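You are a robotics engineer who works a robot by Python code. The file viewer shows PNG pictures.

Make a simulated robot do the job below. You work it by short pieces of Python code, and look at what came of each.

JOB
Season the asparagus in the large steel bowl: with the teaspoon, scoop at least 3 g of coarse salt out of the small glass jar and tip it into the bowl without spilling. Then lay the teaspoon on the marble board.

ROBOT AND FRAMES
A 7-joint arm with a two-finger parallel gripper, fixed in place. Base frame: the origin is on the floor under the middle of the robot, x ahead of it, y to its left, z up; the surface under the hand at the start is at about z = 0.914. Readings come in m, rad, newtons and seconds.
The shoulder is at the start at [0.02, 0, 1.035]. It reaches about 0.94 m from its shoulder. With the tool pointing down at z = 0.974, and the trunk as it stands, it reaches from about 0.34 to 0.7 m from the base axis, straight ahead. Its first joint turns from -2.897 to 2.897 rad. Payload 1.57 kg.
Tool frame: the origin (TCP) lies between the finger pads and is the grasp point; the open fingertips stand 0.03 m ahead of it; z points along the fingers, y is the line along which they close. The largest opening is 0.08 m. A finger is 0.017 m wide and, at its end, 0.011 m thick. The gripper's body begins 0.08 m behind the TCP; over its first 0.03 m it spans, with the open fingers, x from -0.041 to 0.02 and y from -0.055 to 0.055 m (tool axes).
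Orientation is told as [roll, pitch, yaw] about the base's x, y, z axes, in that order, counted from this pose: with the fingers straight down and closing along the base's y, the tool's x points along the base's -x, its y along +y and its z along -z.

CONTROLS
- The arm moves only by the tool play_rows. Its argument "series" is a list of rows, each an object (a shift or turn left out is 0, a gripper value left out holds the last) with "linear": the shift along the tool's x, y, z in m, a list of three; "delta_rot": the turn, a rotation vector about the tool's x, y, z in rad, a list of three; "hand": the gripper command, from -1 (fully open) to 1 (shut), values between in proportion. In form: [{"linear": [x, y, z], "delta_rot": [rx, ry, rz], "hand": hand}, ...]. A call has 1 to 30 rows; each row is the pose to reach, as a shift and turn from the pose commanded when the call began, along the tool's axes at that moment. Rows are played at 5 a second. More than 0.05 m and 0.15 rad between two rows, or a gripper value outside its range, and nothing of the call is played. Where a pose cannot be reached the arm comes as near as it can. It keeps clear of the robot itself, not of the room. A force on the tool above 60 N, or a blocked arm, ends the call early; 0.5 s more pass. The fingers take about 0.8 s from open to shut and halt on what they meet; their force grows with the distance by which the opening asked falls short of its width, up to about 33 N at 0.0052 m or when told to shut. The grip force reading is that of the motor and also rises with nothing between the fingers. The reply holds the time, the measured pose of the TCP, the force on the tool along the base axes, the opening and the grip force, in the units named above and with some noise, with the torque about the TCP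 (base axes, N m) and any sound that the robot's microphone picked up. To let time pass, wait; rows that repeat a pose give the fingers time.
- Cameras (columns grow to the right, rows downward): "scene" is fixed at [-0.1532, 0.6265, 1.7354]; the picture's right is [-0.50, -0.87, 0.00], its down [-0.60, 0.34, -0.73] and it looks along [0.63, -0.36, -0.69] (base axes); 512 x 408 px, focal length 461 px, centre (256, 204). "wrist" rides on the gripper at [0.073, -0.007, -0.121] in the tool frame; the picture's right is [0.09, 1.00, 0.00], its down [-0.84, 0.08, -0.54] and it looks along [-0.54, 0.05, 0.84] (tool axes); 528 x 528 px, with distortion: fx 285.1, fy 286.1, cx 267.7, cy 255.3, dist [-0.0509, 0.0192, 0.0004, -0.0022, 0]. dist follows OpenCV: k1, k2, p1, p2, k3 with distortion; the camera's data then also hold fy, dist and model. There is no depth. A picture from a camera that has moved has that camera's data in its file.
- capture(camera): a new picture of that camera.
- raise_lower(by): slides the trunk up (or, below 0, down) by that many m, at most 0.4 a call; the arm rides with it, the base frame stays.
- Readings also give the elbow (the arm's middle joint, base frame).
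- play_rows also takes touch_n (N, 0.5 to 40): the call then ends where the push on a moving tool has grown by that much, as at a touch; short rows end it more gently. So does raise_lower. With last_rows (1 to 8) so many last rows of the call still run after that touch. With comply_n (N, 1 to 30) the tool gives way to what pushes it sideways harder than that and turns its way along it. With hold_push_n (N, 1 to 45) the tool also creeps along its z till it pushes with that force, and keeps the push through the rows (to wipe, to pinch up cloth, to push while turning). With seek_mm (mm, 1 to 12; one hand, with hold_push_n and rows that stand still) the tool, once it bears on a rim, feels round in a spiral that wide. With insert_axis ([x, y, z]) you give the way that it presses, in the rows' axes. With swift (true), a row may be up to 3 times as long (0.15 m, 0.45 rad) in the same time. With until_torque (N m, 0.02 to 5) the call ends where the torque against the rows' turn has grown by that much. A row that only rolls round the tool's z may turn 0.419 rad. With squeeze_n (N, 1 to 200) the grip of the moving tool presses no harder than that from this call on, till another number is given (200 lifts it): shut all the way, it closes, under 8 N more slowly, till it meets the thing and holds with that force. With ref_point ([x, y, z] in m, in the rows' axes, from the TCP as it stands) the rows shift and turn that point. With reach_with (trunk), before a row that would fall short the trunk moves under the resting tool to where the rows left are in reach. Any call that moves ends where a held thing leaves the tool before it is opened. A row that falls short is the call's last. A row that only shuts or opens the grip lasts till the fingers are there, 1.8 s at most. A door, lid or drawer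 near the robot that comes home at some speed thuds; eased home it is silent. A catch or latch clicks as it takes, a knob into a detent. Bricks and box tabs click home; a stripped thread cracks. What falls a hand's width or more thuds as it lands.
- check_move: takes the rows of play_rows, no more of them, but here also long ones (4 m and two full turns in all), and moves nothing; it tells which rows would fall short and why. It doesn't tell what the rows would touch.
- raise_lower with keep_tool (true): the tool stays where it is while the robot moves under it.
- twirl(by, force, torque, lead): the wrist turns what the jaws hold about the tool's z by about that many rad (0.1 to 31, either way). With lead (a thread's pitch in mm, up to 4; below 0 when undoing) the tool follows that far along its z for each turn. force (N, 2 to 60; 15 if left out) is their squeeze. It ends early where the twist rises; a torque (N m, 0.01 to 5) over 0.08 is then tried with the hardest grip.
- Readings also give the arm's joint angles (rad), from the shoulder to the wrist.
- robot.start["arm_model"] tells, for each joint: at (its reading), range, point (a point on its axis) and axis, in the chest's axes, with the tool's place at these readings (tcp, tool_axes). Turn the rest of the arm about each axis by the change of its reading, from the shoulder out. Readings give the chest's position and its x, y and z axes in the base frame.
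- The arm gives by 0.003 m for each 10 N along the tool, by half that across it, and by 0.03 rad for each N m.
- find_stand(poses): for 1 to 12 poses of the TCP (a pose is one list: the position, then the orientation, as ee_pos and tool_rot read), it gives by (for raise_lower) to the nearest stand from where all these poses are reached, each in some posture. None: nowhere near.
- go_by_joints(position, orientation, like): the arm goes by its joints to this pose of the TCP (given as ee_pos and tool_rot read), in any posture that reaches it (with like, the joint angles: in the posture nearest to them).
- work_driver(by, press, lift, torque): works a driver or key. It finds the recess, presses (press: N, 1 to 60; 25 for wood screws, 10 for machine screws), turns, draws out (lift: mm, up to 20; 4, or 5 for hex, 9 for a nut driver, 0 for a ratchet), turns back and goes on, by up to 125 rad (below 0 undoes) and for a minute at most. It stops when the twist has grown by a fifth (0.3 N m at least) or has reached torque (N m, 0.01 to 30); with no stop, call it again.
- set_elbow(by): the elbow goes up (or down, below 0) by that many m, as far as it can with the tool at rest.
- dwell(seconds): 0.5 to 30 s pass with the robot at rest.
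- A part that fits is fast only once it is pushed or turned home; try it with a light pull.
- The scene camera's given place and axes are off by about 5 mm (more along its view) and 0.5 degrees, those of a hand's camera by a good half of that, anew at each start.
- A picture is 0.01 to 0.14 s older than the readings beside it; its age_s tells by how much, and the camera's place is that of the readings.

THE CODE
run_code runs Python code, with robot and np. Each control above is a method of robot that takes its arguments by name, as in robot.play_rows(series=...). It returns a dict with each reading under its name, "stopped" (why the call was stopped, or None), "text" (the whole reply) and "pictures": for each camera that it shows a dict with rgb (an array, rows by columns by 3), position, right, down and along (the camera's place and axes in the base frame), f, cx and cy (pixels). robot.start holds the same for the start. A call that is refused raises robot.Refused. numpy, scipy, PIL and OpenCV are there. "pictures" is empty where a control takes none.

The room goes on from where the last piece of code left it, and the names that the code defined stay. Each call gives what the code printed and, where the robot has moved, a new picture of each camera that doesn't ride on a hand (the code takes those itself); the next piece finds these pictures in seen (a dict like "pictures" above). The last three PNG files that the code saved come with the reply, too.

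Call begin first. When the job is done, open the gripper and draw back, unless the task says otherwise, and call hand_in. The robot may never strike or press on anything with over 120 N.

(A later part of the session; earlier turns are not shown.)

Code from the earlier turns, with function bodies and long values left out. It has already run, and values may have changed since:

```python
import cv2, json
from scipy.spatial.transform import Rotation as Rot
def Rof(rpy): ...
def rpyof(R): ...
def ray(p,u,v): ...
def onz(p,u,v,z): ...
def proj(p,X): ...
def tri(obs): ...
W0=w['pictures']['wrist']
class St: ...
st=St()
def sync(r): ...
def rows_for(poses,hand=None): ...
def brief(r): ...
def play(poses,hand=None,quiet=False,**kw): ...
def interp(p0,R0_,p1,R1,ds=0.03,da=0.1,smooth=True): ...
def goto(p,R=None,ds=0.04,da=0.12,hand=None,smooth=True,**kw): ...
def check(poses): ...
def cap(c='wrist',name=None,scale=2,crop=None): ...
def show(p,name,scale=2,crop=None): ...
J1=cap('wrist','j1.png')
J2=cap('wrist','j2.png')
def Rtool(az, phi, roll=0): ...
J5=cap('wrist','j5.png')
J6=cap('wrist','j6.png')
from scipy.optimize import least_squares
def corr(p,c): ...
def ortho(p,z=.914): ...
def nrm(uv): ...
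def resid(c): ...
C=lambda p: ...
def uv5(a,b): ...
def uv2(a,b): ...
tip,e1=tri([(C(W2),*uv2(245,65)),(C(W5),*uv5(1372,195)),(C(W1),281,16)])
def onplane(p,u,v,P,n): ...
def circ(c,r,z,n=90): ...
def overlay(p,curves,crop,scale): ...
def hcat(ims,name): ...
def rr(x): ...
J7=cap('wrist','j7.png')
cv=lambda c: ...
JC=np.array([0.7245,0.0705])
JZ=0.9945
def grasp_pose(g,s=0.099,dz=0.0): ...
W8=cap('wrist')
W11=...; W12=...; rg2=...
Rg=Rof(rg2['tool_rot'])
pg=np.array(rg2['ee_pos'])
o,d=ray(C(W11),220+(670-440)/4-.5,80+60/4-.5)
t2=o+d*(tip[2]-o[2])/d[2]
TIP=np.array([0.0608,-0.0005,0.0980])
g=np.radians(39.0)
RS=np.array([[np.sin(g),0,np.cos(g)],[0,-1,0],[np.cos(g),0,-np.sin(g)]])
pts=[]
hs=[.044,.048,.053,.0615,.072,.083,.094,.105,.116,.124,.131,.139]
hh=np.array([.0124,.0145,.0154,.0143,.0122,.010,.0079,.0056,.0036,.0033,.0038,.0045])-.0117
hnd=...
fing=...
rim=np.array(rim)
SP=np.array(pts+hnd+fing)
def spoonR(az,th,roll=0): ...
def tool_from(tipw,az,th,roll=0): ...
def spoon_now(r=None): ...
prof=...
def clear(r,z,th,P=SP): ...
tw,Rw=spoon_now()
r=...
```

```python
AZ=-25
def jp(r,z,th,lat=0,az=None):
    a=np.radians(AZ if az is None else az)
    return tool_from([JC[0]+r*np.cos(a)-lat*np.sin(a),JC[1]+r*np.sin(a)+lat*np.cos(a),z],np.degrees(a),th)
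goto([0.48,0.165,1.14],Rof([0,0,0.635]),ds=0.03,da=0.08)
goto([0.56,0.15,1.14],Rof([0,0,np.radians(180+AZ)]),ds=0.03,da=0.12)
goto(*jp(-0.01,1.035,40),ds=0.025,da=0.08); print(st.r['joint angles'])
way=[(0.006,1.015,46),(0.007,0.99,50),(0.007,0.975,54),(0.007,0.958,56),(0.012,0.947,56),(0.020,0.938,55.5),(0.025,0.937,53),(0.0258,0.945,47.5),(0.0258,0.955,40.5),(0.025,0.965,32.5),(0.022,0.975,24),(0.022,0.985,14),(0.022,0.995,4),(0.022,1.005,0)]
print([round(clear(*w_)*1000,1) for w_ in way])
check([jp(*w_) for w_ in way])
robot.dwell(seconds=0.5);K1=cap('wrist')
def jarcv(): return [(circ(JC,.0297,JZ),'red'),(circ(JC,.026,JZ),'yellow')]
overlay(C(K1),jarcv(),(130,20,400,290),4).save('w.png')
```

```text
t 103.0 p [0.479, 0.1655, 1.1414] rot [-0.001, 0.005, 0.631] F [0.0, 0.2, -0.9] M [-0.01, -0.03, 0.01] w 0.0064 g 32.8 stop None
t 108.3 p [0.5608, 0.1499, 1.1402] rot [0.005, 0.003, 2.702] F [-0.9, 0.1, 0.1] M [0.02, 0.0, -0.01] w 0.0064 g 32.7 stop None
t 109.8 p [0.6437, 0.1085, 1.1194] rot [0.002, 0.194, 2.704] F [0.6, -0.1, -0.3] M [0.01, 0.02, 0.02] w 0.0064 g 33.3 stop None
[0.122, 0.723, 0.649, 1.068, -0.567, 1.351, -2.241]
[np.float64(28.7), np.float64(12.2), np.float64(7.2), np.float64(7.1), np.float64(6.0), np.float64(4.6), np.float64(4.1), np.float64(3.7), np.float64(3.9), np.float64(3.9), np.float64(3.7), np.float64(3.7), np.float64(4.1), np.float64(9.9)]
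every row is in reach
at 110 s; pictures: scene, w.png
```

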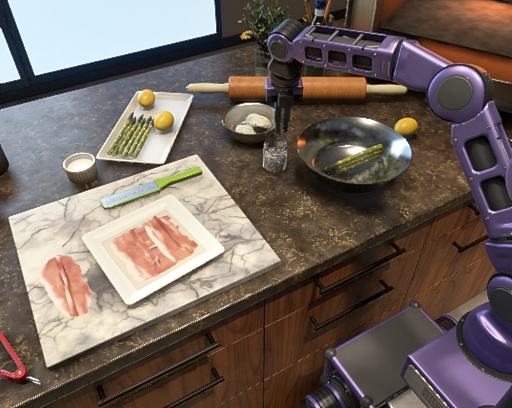

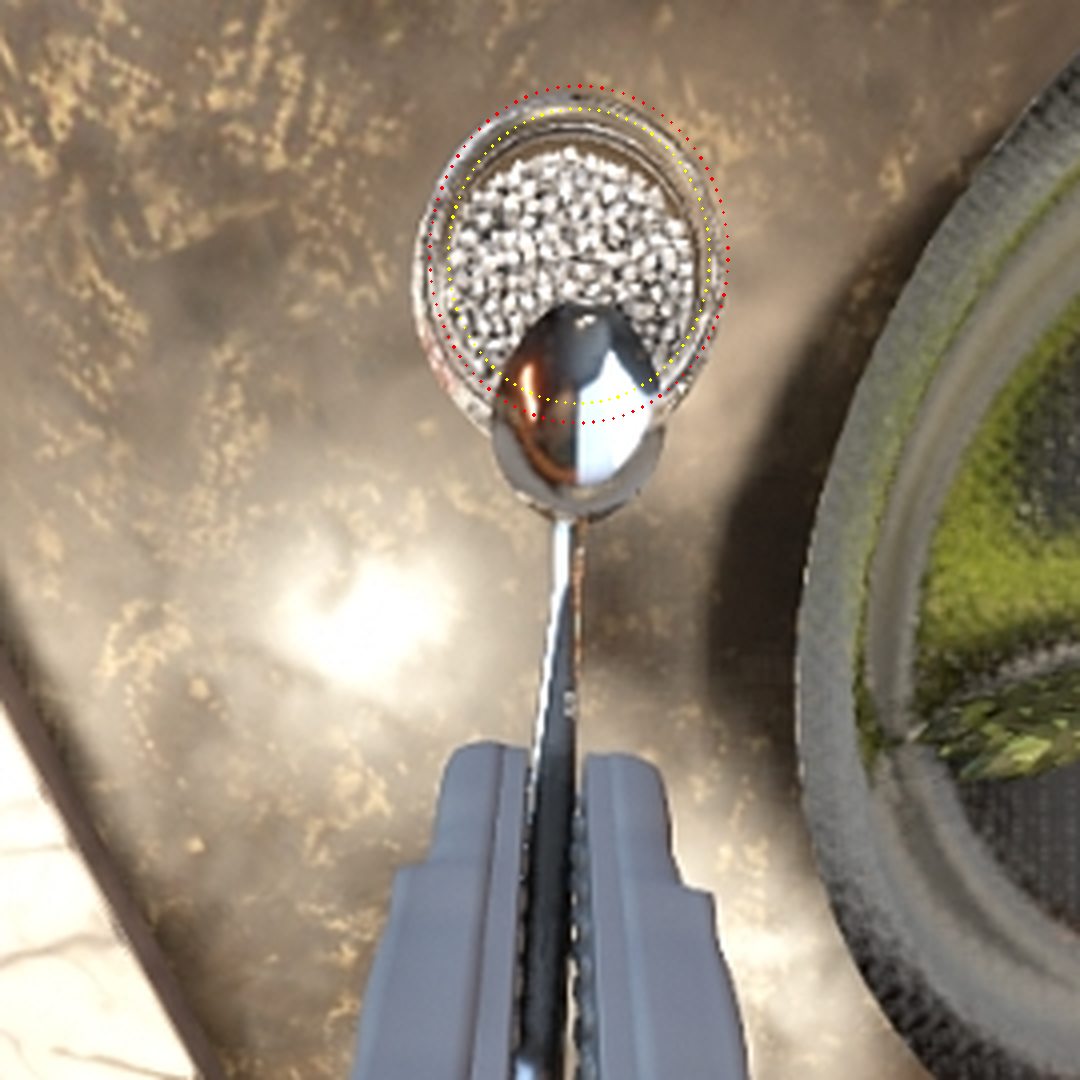

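```python
def path(ws,ds=0.004,da=0.035,**kw):
    out=[];p,R=st.p,st.R
    for w_ in ws:
        q,Q=jp(*w_) if not isinstance(w_[1],np.ndarray) else w_
        # interpolate about the spoon's tip
        t0,t1=p+R@TIP,q+Q@TIP
        out+=[(t-M@TIP,M) for t,M in interp(t0,R,t1,Q,ds,da,smooth=False)]
        p,R=q,Q
    return out
def where(r=None):
    t,R=spoon_now(r);a=np.radians(AZ);d=t[:2]-JC
    print('tip r %.4f lat %.4f z %.4f'%(d@[np.cos(a),np.sin(a)],d@[-np.sin(a),np.cos(a)],t[2]),'az/th/roll',Rot.from_matrix(R).as_euler('ZYX',degrees=True).round(1))
def look(extra=True):
    r=robot.dwell(seconds=0.5);st.r=r;where(r);print('F',r['mean force'],'M',r['moment'],'w',r['width'],r['grasp_force'])
    p=cap('wrist');tw,Rw=spoon_now(r)
    return p,overlay(C(p),jarcv()+[(rim@Rw.T+tw,'cyan')] if extra else [],(205,45,345,205),5)
JC=np.array([0.7240,0.0714])
play(path(way[:2],ds=0.006)); K2,i2=look()
play(path(way[2:4])); K3,i3=look(); print(st.r['joint angles'])
hcat([i2,i3],'w.png')
```

```text
t 112.8 p [0.672, 0.0935, 1.0857] rot [0.001, 0.014, 2.702] F [-0.5, -0.7, -0.6] M [0.04, 0.02, -0.01] w 0.0064 g 32.9 stop None
tip r 0.0058 lat -0.0016 z 0.9888 az/th/roll [-25.1  50.1  -0.1]
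F [0.18, 0.03, -0.18] M [0.0, 0.03, 0.01] w 0.0064 32.4
t 115.4 p [0.6833, 0.0883, 1.0602] rot [0.002, -0.093, 2.704] F [0.4, 0.2, -0.7] M [-0.03, -0.02, -0.02] w 0.0064 g 33.0 stop None
tip r 0.0072 lat -0.0021 z 0.9573 az/th/roll [-25.4  56.3  -0.4]
F [-0.12, 0.18, -0.18] M [-0.01, 0.03, 0.0] w 0.0064 32.8
[-0.035, 1.183, 0.623, 0.278, -0.527, 1.803, -2.496]
at 116 s; pictures: scene, w.png
```

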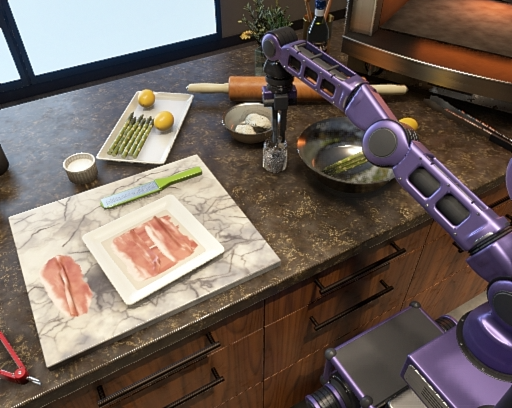

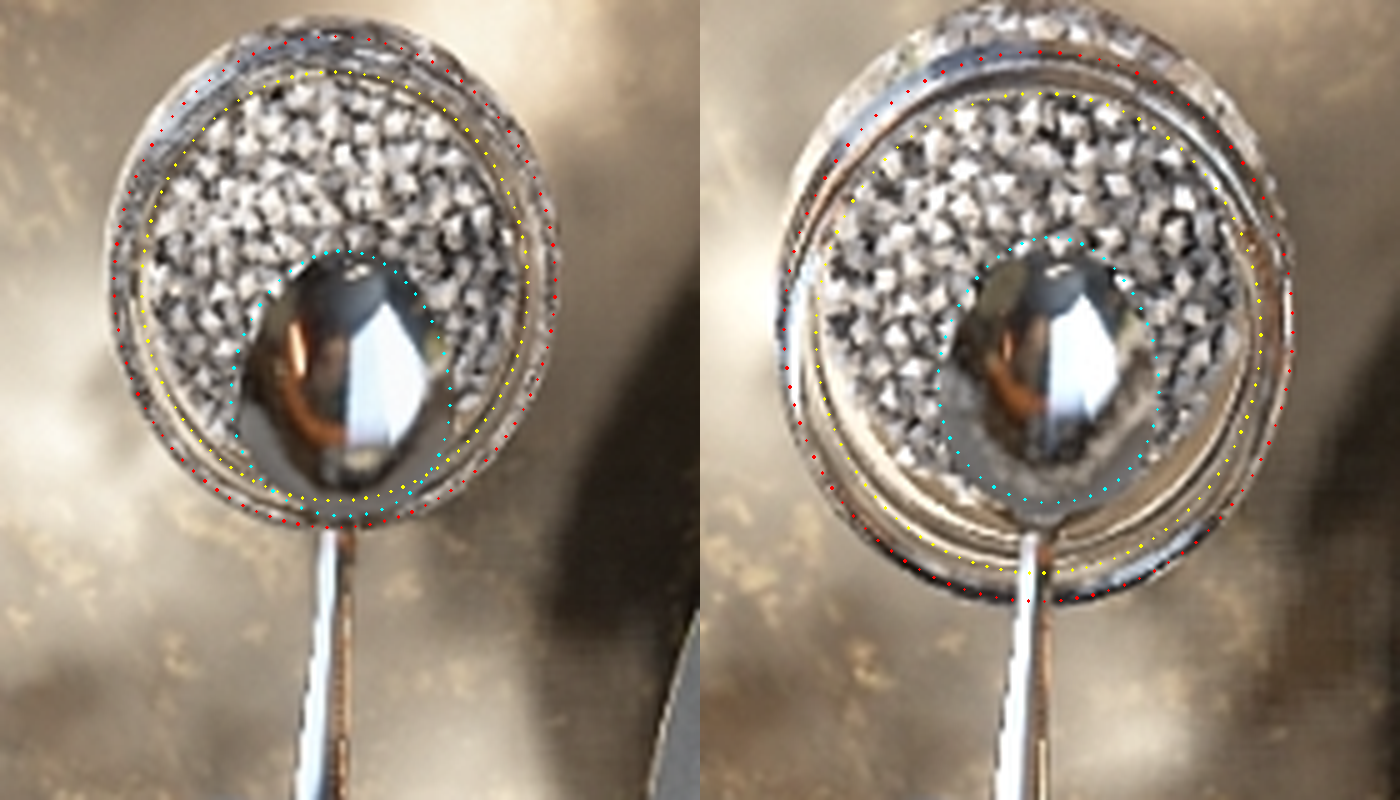

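```python
a=np.radians(AZ);LAT=np.array([-np.sin(a),np.cos(a),0]);FWD=np.array([np.cos(a),np.sin(a),0])
st.p=st.p-0.0016*LAT
play(path([(0.009,0.951,56),(0.012,0.946,56)],ds=0.0015),touch_n=4); K4,i4=look()
hcat([i3,i4],'w.png')
```

```text
t 118.4 p [0.6868, 0.0882, 1.0503] rot [0.004, -0.089, 2.705] F [0.3, 0.1, 1.0] M [-0.01, -0.05, 0.0] w 0.0064 g 33.3 stop None
tip r 0.0110 lat -0.0004 z 0.9474 az/th/roll [-25.3  56.1  -0.4]
F [0.13, 0.95, 0.55] M [-0.03, 0.01, -0.03] w 0.0064 32.7
at 119 s; pictures: scene, w.png
```

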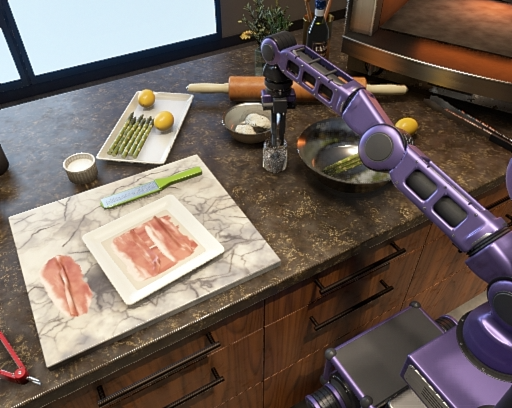

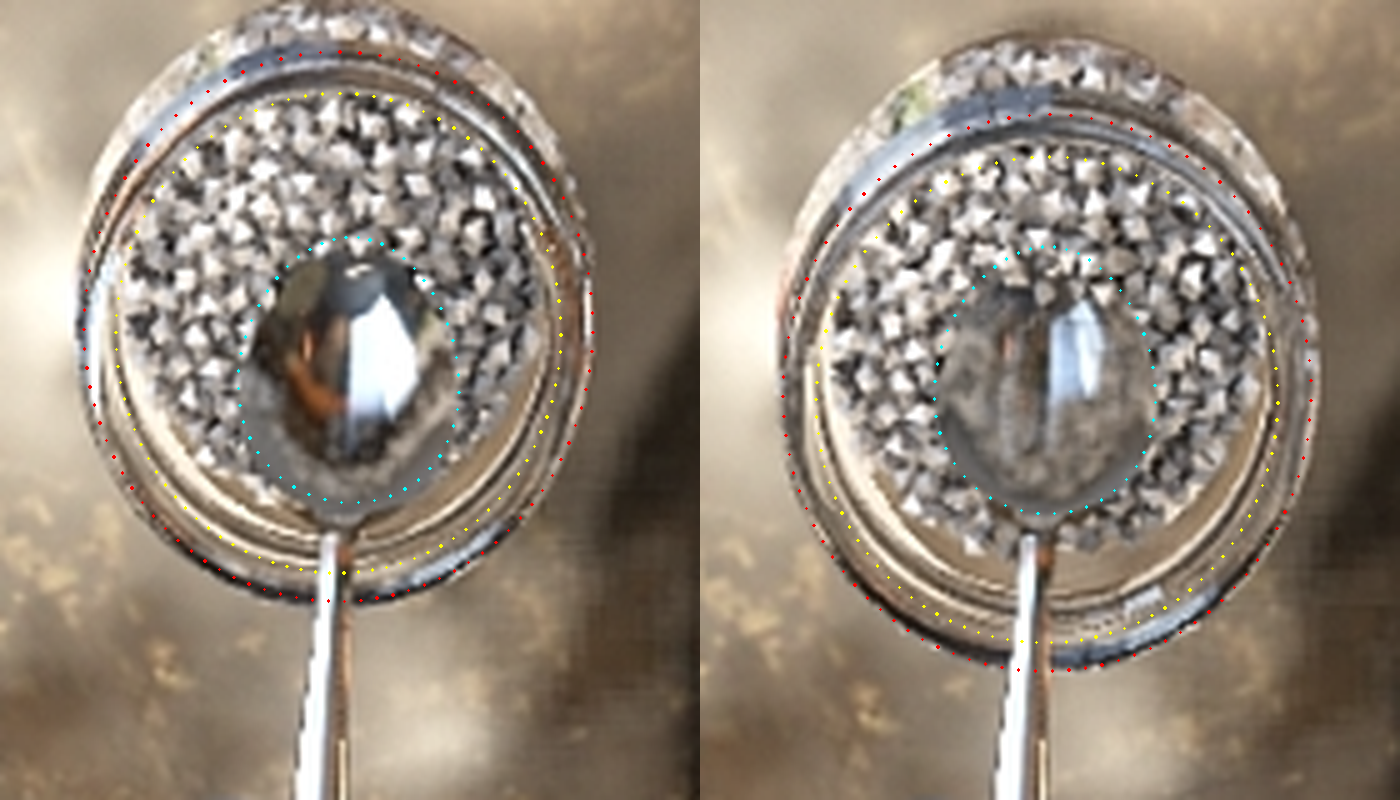

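```python
play(path([(0.016,0.940,56)],ds=0.0012),touch_n=4); K5,i5=look()
play(path([(0.020,0.936,55.5)],ds=0.0012),touch_n=4); K6,i6=look()
hcat([i5,i6],'w.png')
```

```text
t 124.2 p [0.6894, 0.086, 1.042] rot [0.004, -0.089, 2.705] F [-0.5, 0.2, 1.1] M [-0.02, -0.04, -0.04] w 0.0064 g 32.4 stop None
tip r 0.0144 lat -0.0014 z 0.9391 az/th/roll [-25.3  56.1  -0.4]
F [-0.24, 0.39, 0.85] M [0.03, -0.01, 0.01] w 0.0064 32.9
t 126.9 p [0.6922, 0.0863, 1.0385] rot [0.005, -0.078, 2.704] F [-0.3, 0.4, 0.9] M [0.0, -0.04, 0.0] w 0.0064 g 33.2 stop None
tip r 0.0179 lat 0.0001 z 0.9362 az/th/roll [-25.5  55.5  -0.5]
F [-0.05, -0.05, 0.49] M [-0.01, -0.04, 0.0] w 0.0064 33.0
at 128 s; pictures: scene, w.png
```

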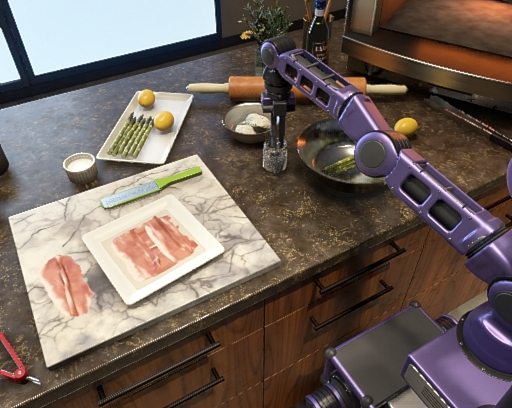

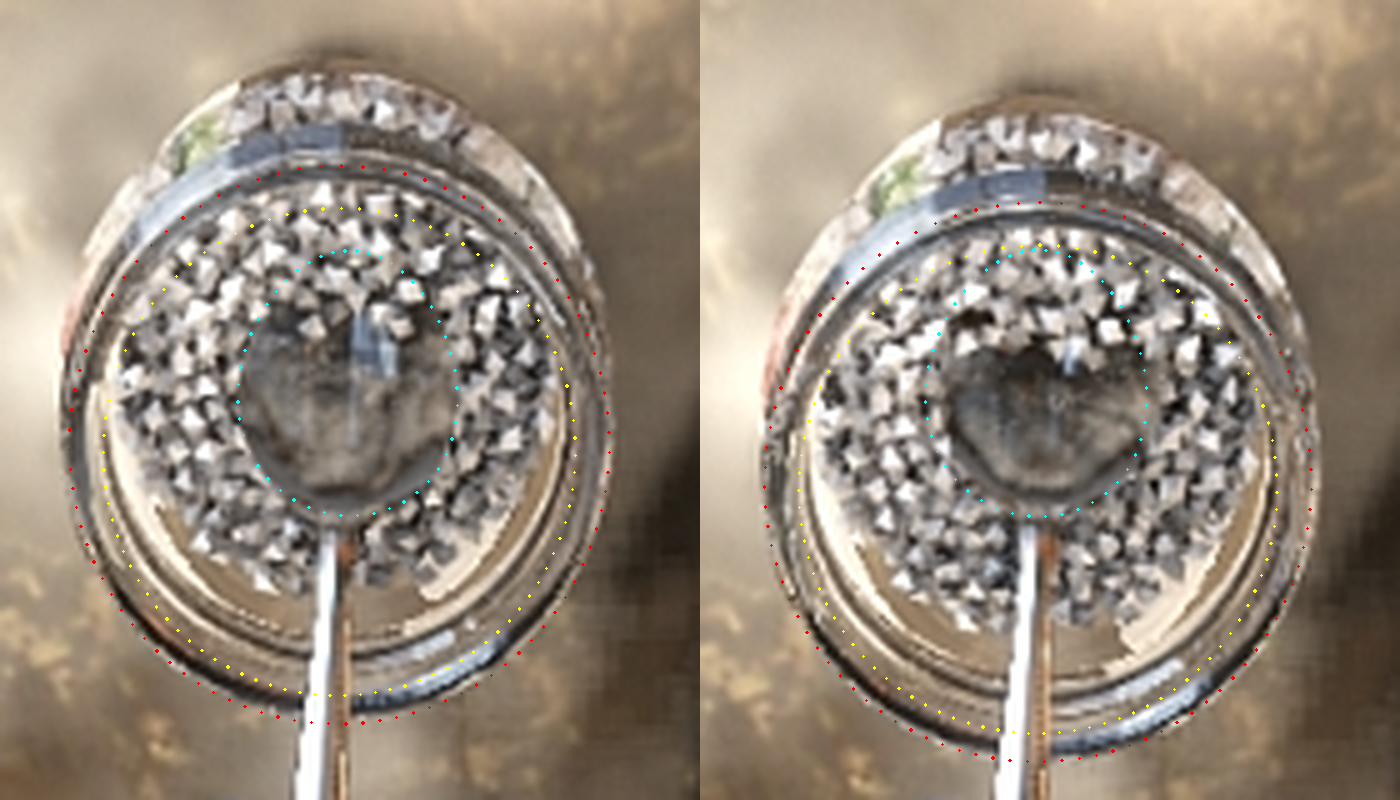

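```python
st.p=st.p-0.001*FWD
play(path([(0.0245,0.934,54.5),(0.026,0.938,52)],ds=0.0012,da=0.015),touch_n=4); K7,i7=look()
play(path([(0.026,0.945,47.5),(0.026,0.955,40.5)],ds=0.0015,da=0.018),touch_n=4); K8,i8=look()
hcat([i7,i8],'w.png')
```

```text
t 133.1 p [0.6932, 0.0851, 1.0346] rot [0.0, -0.014, 2.704] F [0.7, -0.5, 0.1] M [-0.03, 0.04, 0.03] w 0.0064 g 32.8 stop None
tip r 0.0260 lat 0.0000 z 0.9371 az/th/roll [-25.1  51.7   0. ]
F [-0.25, -0.21, -0.15] M [0.02, 0.02, 0.02] w 0.0064 32.9
t 136.9 p [0.6781, 0.0931, 1.0404] rot [0.002, 0.182, 2.704] F [-0.9, -0.4, -0.1] M [0.03, 0.02, 0.03] w 0.0064 g 33.0 stop None
tip r 0.0269 lat 0.0005 z 0.9551 az/th/roll [-25.2  40.6  -0.1]
F [0.27, -0.12, -0.45] M [0.01, 0.02, 0.02] w 0.0064 32.9
at 138 s; pictures: scene, w.png
```

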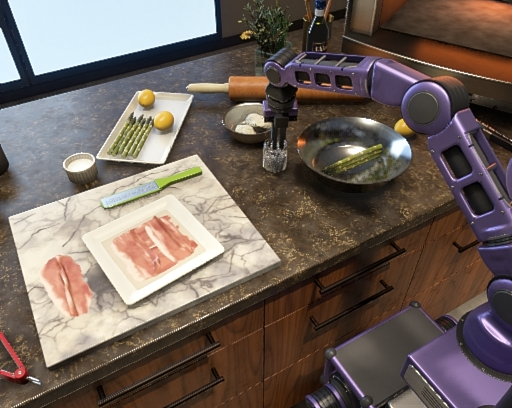

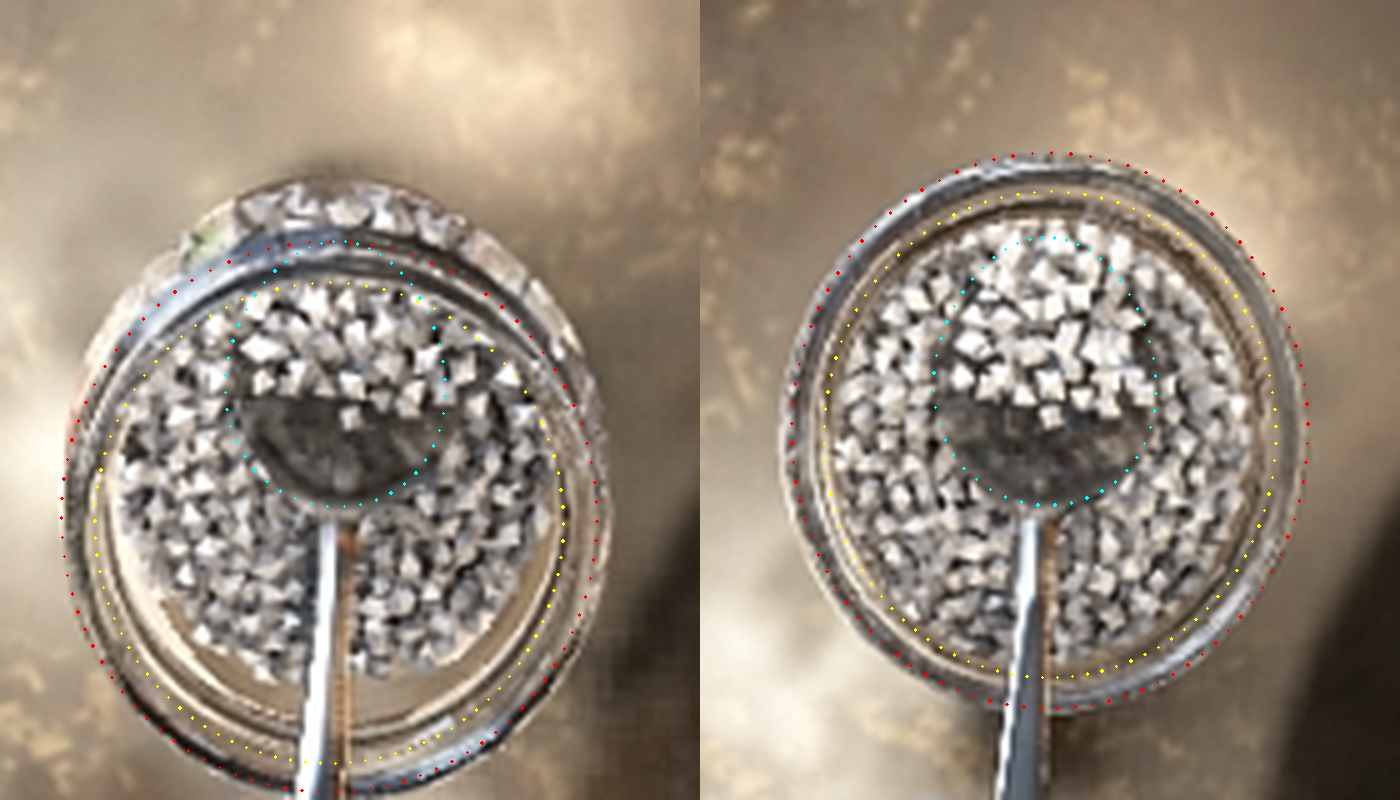

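```python
play(path([(0.0245,0.963,34),(0.021,0.973,26)],ds=0.0015,da=0.018),touch_n=4); K9,i9=look()
play(path([(0.021,0.985,14.5),(0.021,0.995,5),(0.021,1.003,0)],ds=0.002,da=0.022),touch_n=4); K10,i10=look()
hcat([i9,i10],'w.png')
```

```text
t 141.4 p [0.6571, 0.1045, 1.0363] rot [0.006, 0.435, 2.705] F [-0.2, 0.7, -0.3] M [0.02, 0.0, 0.0] w 0.0064 g 32.9 stop None
tip r 0.0220 lat 0.0012 z 0.9728 az/th/roll [-25.4  26.2  -0.3]
F [-0.12, 0.28, -0.04] M [0.0, 0.0, -0.02] w 0.0064 32.6
t 146.9 p [0.6394, 0.1099, 1.017] rot [0.004, 0.888, 2.708] F [0.4, 0.2, -0.5] M [0.01, 0.02, 0.0] w 0.0064 g 32.8 stop None
tip r 0.0215 lat -0.0004 z 1.0024 az/th/roll [-25.    0.1  -0.1]
F [-0.55, -0.1, -0.3] M [-0.01, 0.05, -0.02] w 0.0064 33.4
at 148 s; pictures: scene, w.png
```

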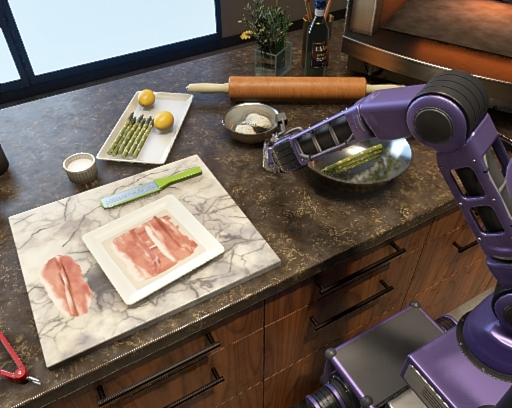

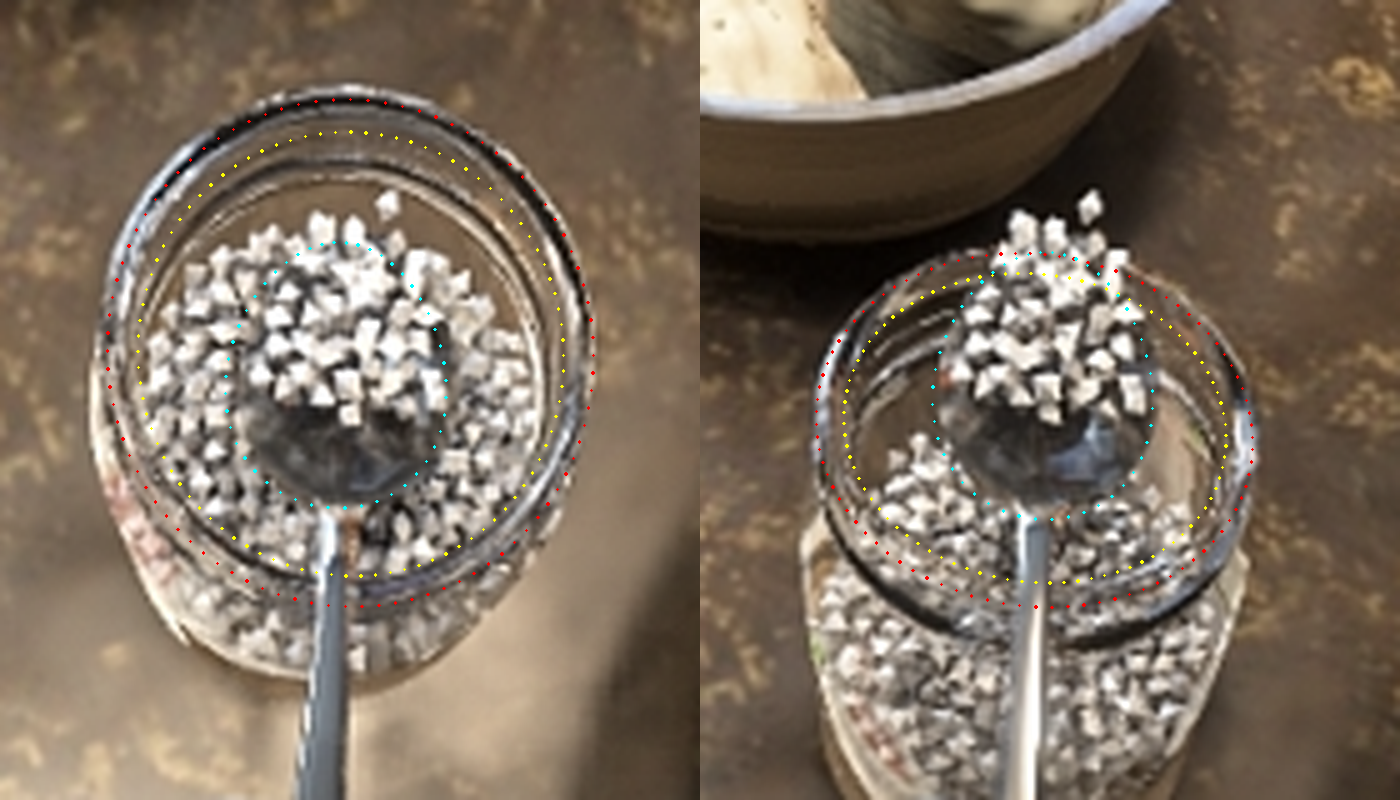

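```python
play(path([(0.018,1.008,-3),(0.016,1.016,-12)],ds=0.002,da=0.025)); K11,i11=look(False)
p0,Rr=st.p.copy(),st.R.copy()
play([(p0+FWD*x,Rr) for x in (0.003,-0.003,0.003,-0.003,0.003,-0.003,0,0)]); K12,i12=look(False)
hcat([i11,i12],'w.png'); print(st.r['joint angles'])
# bowl rim
bp=[(J5,[(658,480),(690,340),(760,200),(900,70),(700,720),(1000,822)]),(J6,[(662,660),(740,435),(850,315),(1000,248)]),(J1,[(300,380),(265,190),(160,5),(200,590),(60,640)]),(W0,[(407,560),(600,393),(808,520),(610,712)]),(J7,[(10,165),(200,270),(350,390),(20,495)])]
def rb(x): return np.array([np.linalg.norm(onz(C(p),u/2,v/2,x[2])[:2]-x[:2])-x[3] for p,l in bp for u,v in l])*1000
sb=least_squares(rb,[.58,-.09,.99,.13],x_scale=.001);print(sb.x,sb.fun.round(1))
```

```text
t 150.0 p [0.6353, 0.112, 1.007] rot [0.01, 1.099, 2.714] F [-0.2, 0.3, -0.3] M [-0.01, 0.04, -0.03] w 0.0064 g 33.0 stop None
tip r 0.0174 lat 0.0000 z 1.0163 az/th/roll [-24.9 -12.   -0.2]
F [-0.04, 0.06, -0.66] M [-0.03, 0.0, 0.02] w 0.0064 32.8
t 152.2 p [0.6345, 0.1126, 1.007] rot [0.008, 1.099, 2.713] F [0.1, 1.4, -0.7] M [0.05, 0.01, 0.02] w 0.0064 g 33.0 stop None
tip r 0.0164 lat 0.0001 z 1.0166 az/th/roll [-24.9 -12.   -0.2]
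F [0.31, 0.11, -0.1] M [-0.01, 0.02, -0.01] w 0.0064 33.3
[-0.627, 0.628, -0.251, 1.88, -1.785, 0.661, -0.677]
[ 0.587  -0.0891  1.0067  0.1501] [-2.1 -3.2 -1.3 -1.2  7.2 -4.3  0.1  2.   3.3  1.9  0.1  3.7  2.9 -6.8
 -3.4  0.4 -2.5 -4.6  1.3  0.5  0.8  2.   3. ]
at 153 s; pictures: scene, w.png
```

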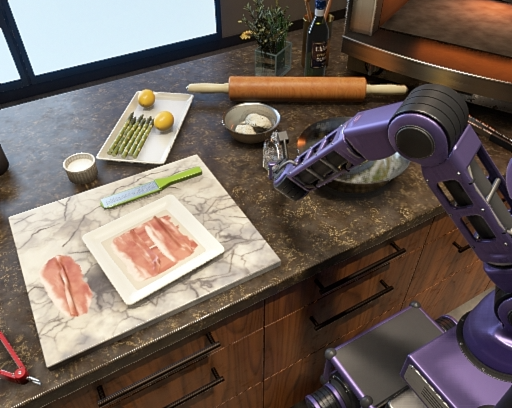

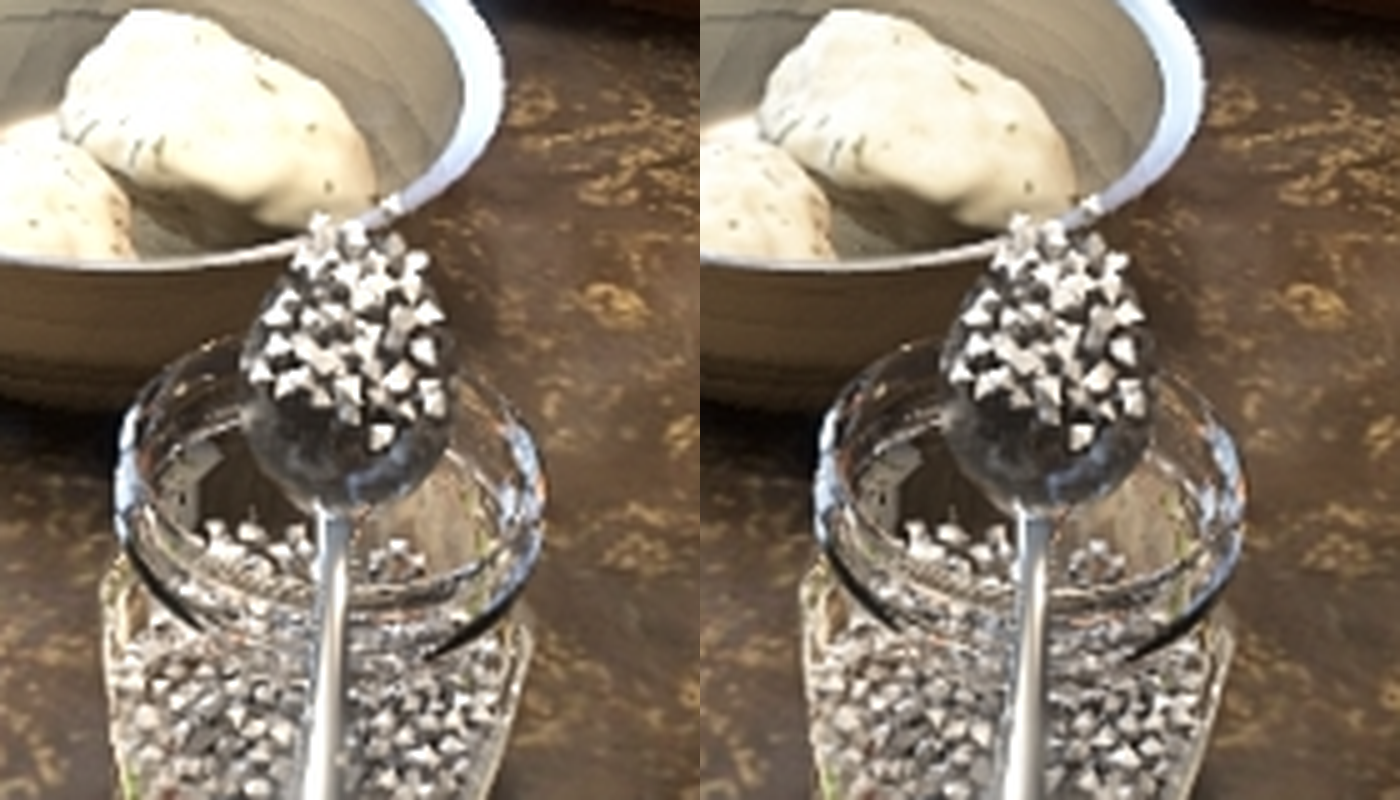

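```python
BC=sb.x[:2]
def glide(tipw,az,th,ds=0.006,da=0.03,roll=0,**kw):
    q,Q=tool_from(tipw,az,th,roll)
    seq=[(t-M@TIP,M) for t,M in interp(st.p+st.R@TIP,st.R,tipw,Q,ds,da,smooth=True)]
    if len(seq)>30:
        seq=[(t-M@TIP,M) for t,M in interp(st.p+st.R@TIP,st.R,tipw,Q,ds*len(seq)/29.4,da*len(seq)/29.4,smooth=True)]
    return play(seq,**kw)
t0=st.p+st.R@TIP
check([tool_from([t0[0],t0[1],1.045],-25,-5),tool_from([0.67,-0.01,1.045],-30,-5),tool_from([0.60,-0.085,1.04],-35,0),tool_from([0.59,-0.085,0.975],-35,20),tool_from([0.585,-0.085,0.97],-35,75)])
glide([t0[0],t0[1],1.045],-25,-6,ds=0.004)
glide([0.675,-0.015,1.045],-30,-6,ds=0.006); K13,i13=look(False); print(st.r['joint angles'])
hcat([i13,overlay(C(K13),[(circ(BC,.148,1.005),'red')],(0,0,528,400),2)],'w.png')
```

```text
every row is in reach
t 155.5 p [0.6338, 0.1132, 1.0482] rot [0.007, 0.99, 2.712] F [0.2, 0.0, -0.6] M [0.01, 0.03, 0.03] w 0.0064 g 33.0 stop None
t 161.0 p [0.5758, 0.0414, 1.0481] rot [0.004, 0.997, 2.628] F [-0.1, 1.1, -0.4] M [0.0, 0.02, 0.01] w 0.0064 g 33.3 stop None
tip r -0.0067 lat -0.0985 z 1.0459 az/th/roll [-29.6  -6.1  -0.1]
F [0.27, 0.34, -0.08] M [0.02, 0.05, 0.02] w 0.0064 32.8
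[-0.565, 0.377, -0.269, 2.077, -1.646, 0.604, -0.857]
at 162 s; pictures: scene, w.png
```

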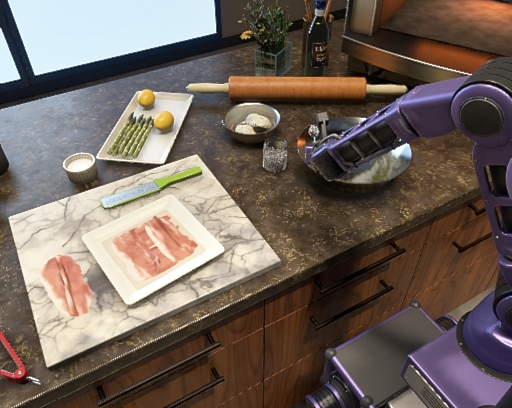

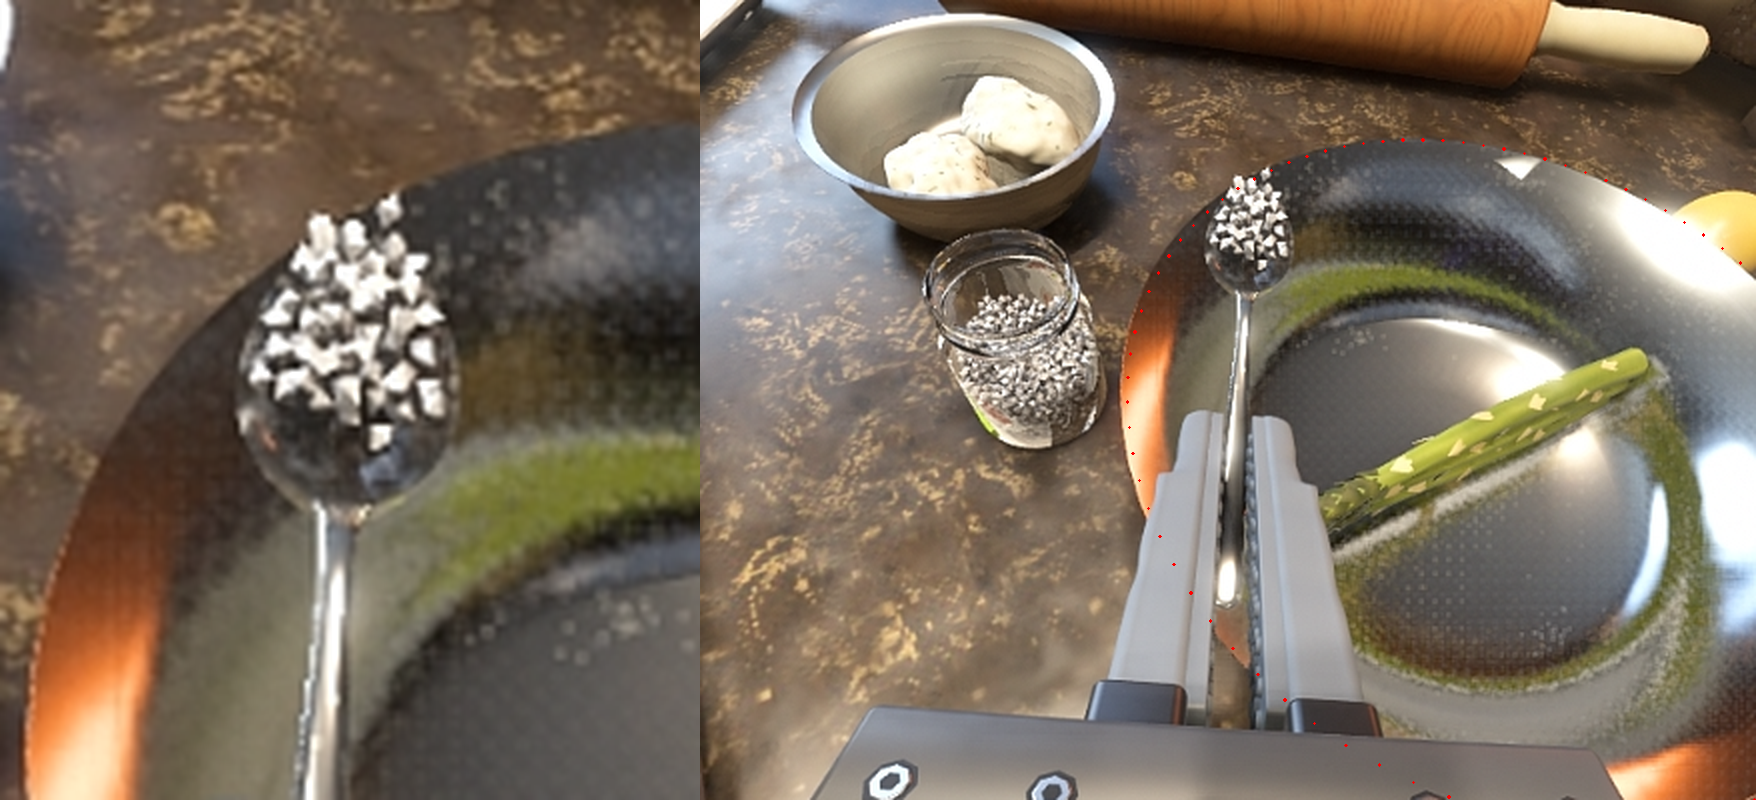

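```python
print(tri([(C(K13),(1640-700)/2,362/2),(C(W0),478/2,540/2)]))
print(tri([(C(J1),243/2,298/2),(C(J2),207/2,100/2)]))
glide([0.60,-0.085,1.035],-35,2,ds=0.006); K14,i14=look(False); print(st.r['joint angles'])
show(K14,'w.png',2.5,(0,0,528,400))
```

```text
(array([ 0.5859, -0.1913,  0.9701]), [array([-0. ,  0.8]), array([-0.2,  0.4])])
(array([0.5921, 0.0095, 0.9299]), [array([ 0.4, -0. ]), array([-0.5, -0. ])])
t 166.8 p [0.5066, -0.0192, 1.0546] rot [0.007, 0.858, 2.537] F [-0.2, -0.3, -0.3] M [0.02, 0.0, 0.0] w 0.0064 g 33.1 stop None
tip r -0.0463 lat -0.1930 z 1.0365 az/th/roll [-35.    1.8  -0.3]
F [-0.12, 0.01, -0.45] M [0.02, 0.01, -0.02] w 0.0064 33.0
[-0.494, 0.183, -0.291, 2.243, -1.445, 0.552, -1.073]
at 167 s; pictures: scene, w.png
```

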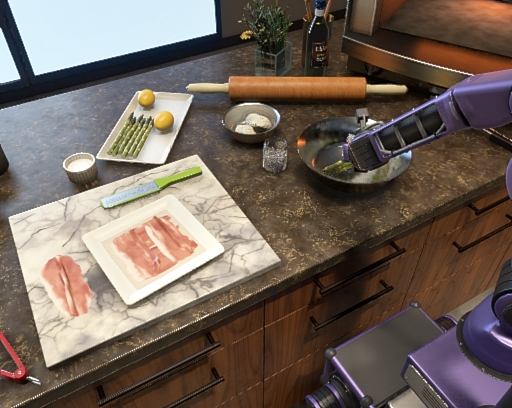

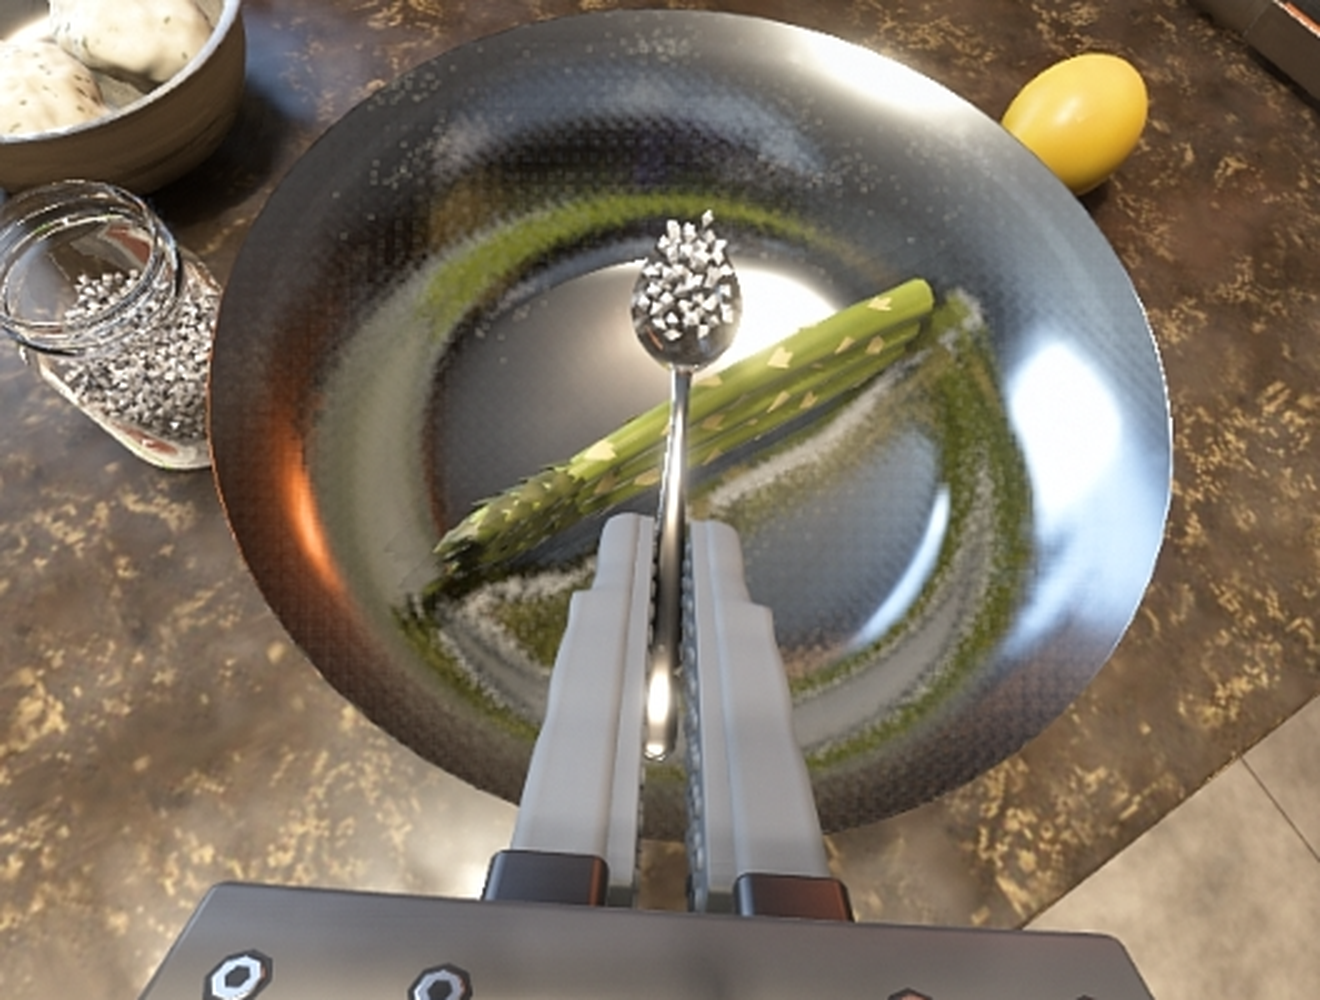

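```python
glide([0.587,-0.072,0.985],-35,22,ds=0.005,da=0.03); K15,i15=look(False)
glide([0.587,-0.072,0.978],-35,50,da=0.03); K16,i16=look(False)
glide([0.587,-0.072,0.978],-35,72,da=0.03); K17,i17=look(False); print(st.r['joint angles'])
hcat([i15,i16,i17],'w0.png')
show(K17,'w.png',2.5,(0,0,528,400))
```

```text
t 171.1 p [0.5052, -0.0135, 1.041] rot [0.006, 0.509, 2.533] F [-0.1, 0.3, 0.0] M [-0.03, 0.01, 0.02] w 0.0064 g 33.1 stop None
tip r -0.0630 lat -0.1867 z 0.9852 az/th/roll [-35.2  21.8  -0.3]
F [-0.1, -0.19, -0.58] M [0.03, -0.02, 0.02] w 0.0064 32.7
t 176.8 p [0.5362, -0.0362, 1.0745] rot [0.005, 0.021, 2.531] F [0.5, 0.4, -0.5] M [-0.03, 0.02, -0.02] w 0.0064 g 33.5 stop None
tip r -0.0628 lat -0.1875 z 0.9780 az/th/roll [-35.2  49.7  -0.4]
F [0.15, 0.04, 0.06] M [-0.02, -0.03, -0.03] w 0.0064 32.7
t 181.5 p [0.5708, -0.0594, 1.0921] rot [0.003, -0.363, 2.526] F [0.6, 1.1, -0.8] M [0.0, 0.0, -0.02] w 0.0064 g 32.7 stop None
tip r -0.0620 lat -0.1870 z 0.9789 az/th/roll [-35.7  71.8  -0.5]
F [0.34, -0.08, -0.08] M [-0.03, -0.01, -0.03] w 0.0064 33.2
[0.19, 0.759, 0.045, 0.99, 0.126, 1.723, -2.681]
at 182 s; pictures: scene, w.png
```

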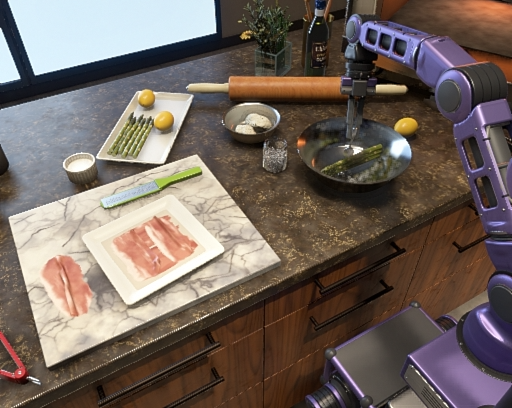

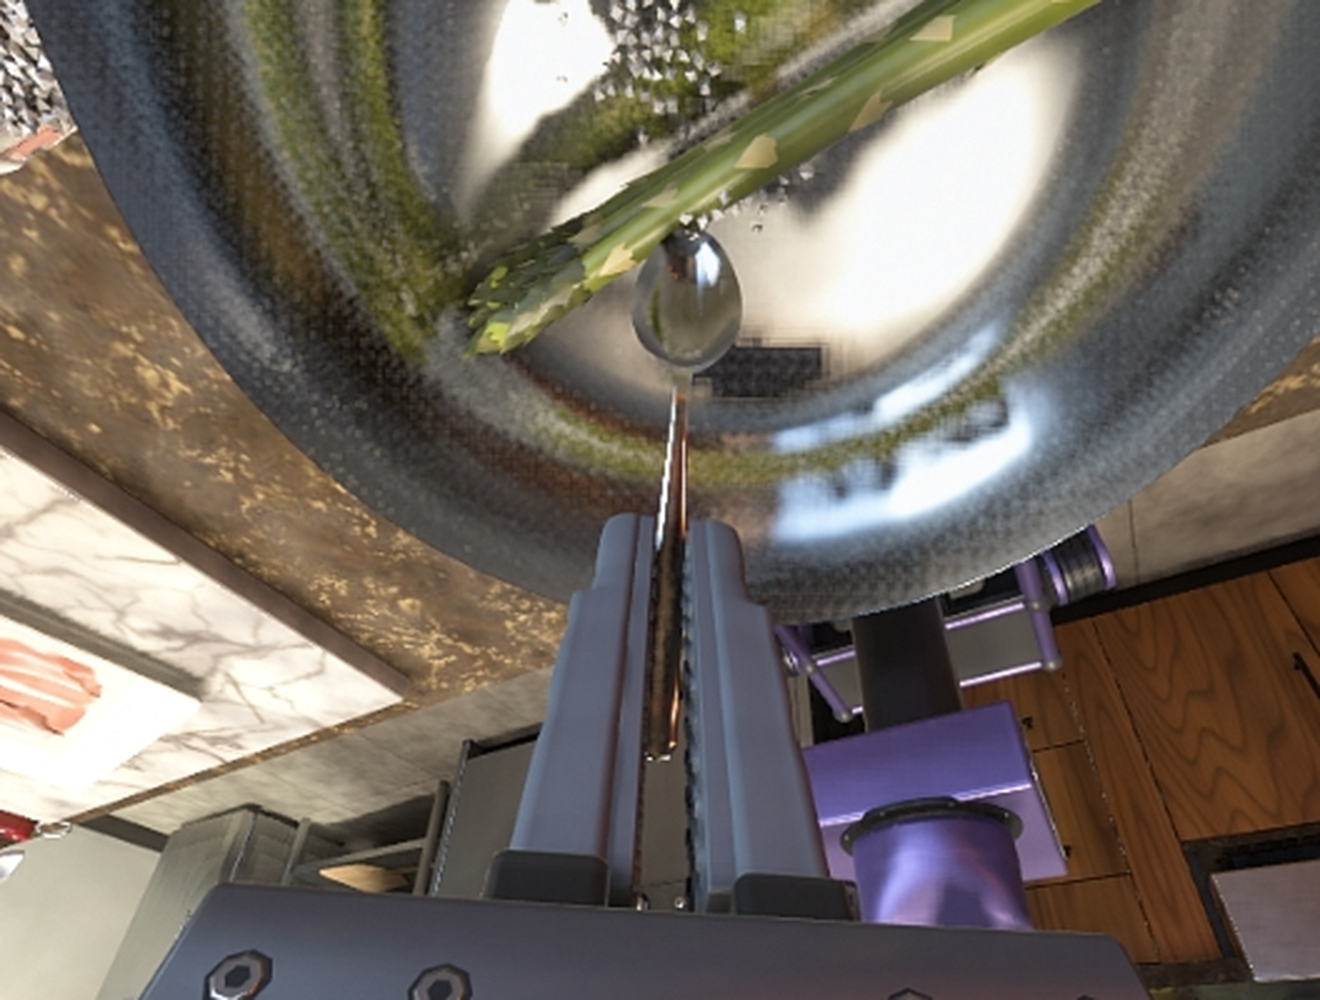

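```python
glide([0.62,-0.045,0.975],-35,55,ds=0.01,da=0.05); K18,i18=look(False)
glide([0.60,-0.13,0.99],-35,25,ds=0.012,da=0.06); K19,i19=look(False)
show(K18,'w1.png',4.5,(150,0,450,220));show(K19,'w2.png',4.5,(100,40,400,260))
```

```text
t 184.1 p [0.5767, -0.014, 1.0788] rot [0.004, -0.073, 2.528] F [-0.1, -0.1, -0.1] M [-0.01, 0.03, 0.0] w 0.0064 g 33.0 stop None
tip r -0.0444 lat -0.1492 z 0.9767 az/th/roll [-35.5  55.2  -0.4]
F [-0.41, 0.0, -0.52] M [0.0, 0.02, -0.02] w 0.0064 33.4
t 187.7 p [0.5205, -0.0742, 1.0521] rot [0.006, 0.453, 2.535] F [-0.3, 1.0, -0.1] M [0.02, 0.03, 0.0] w 0.0064 g 32.8 stop None
tip r -0.0269 lat -0.2346 z 0.9904 az/th/roll [-35.1  25.2  -0.3]
F [0.03, -0.12, -0.19] M [0.0, 0.01, 0.01] w 0.0064 33.7
at 188 s; pictures: scene, w1.png, w2.png
```

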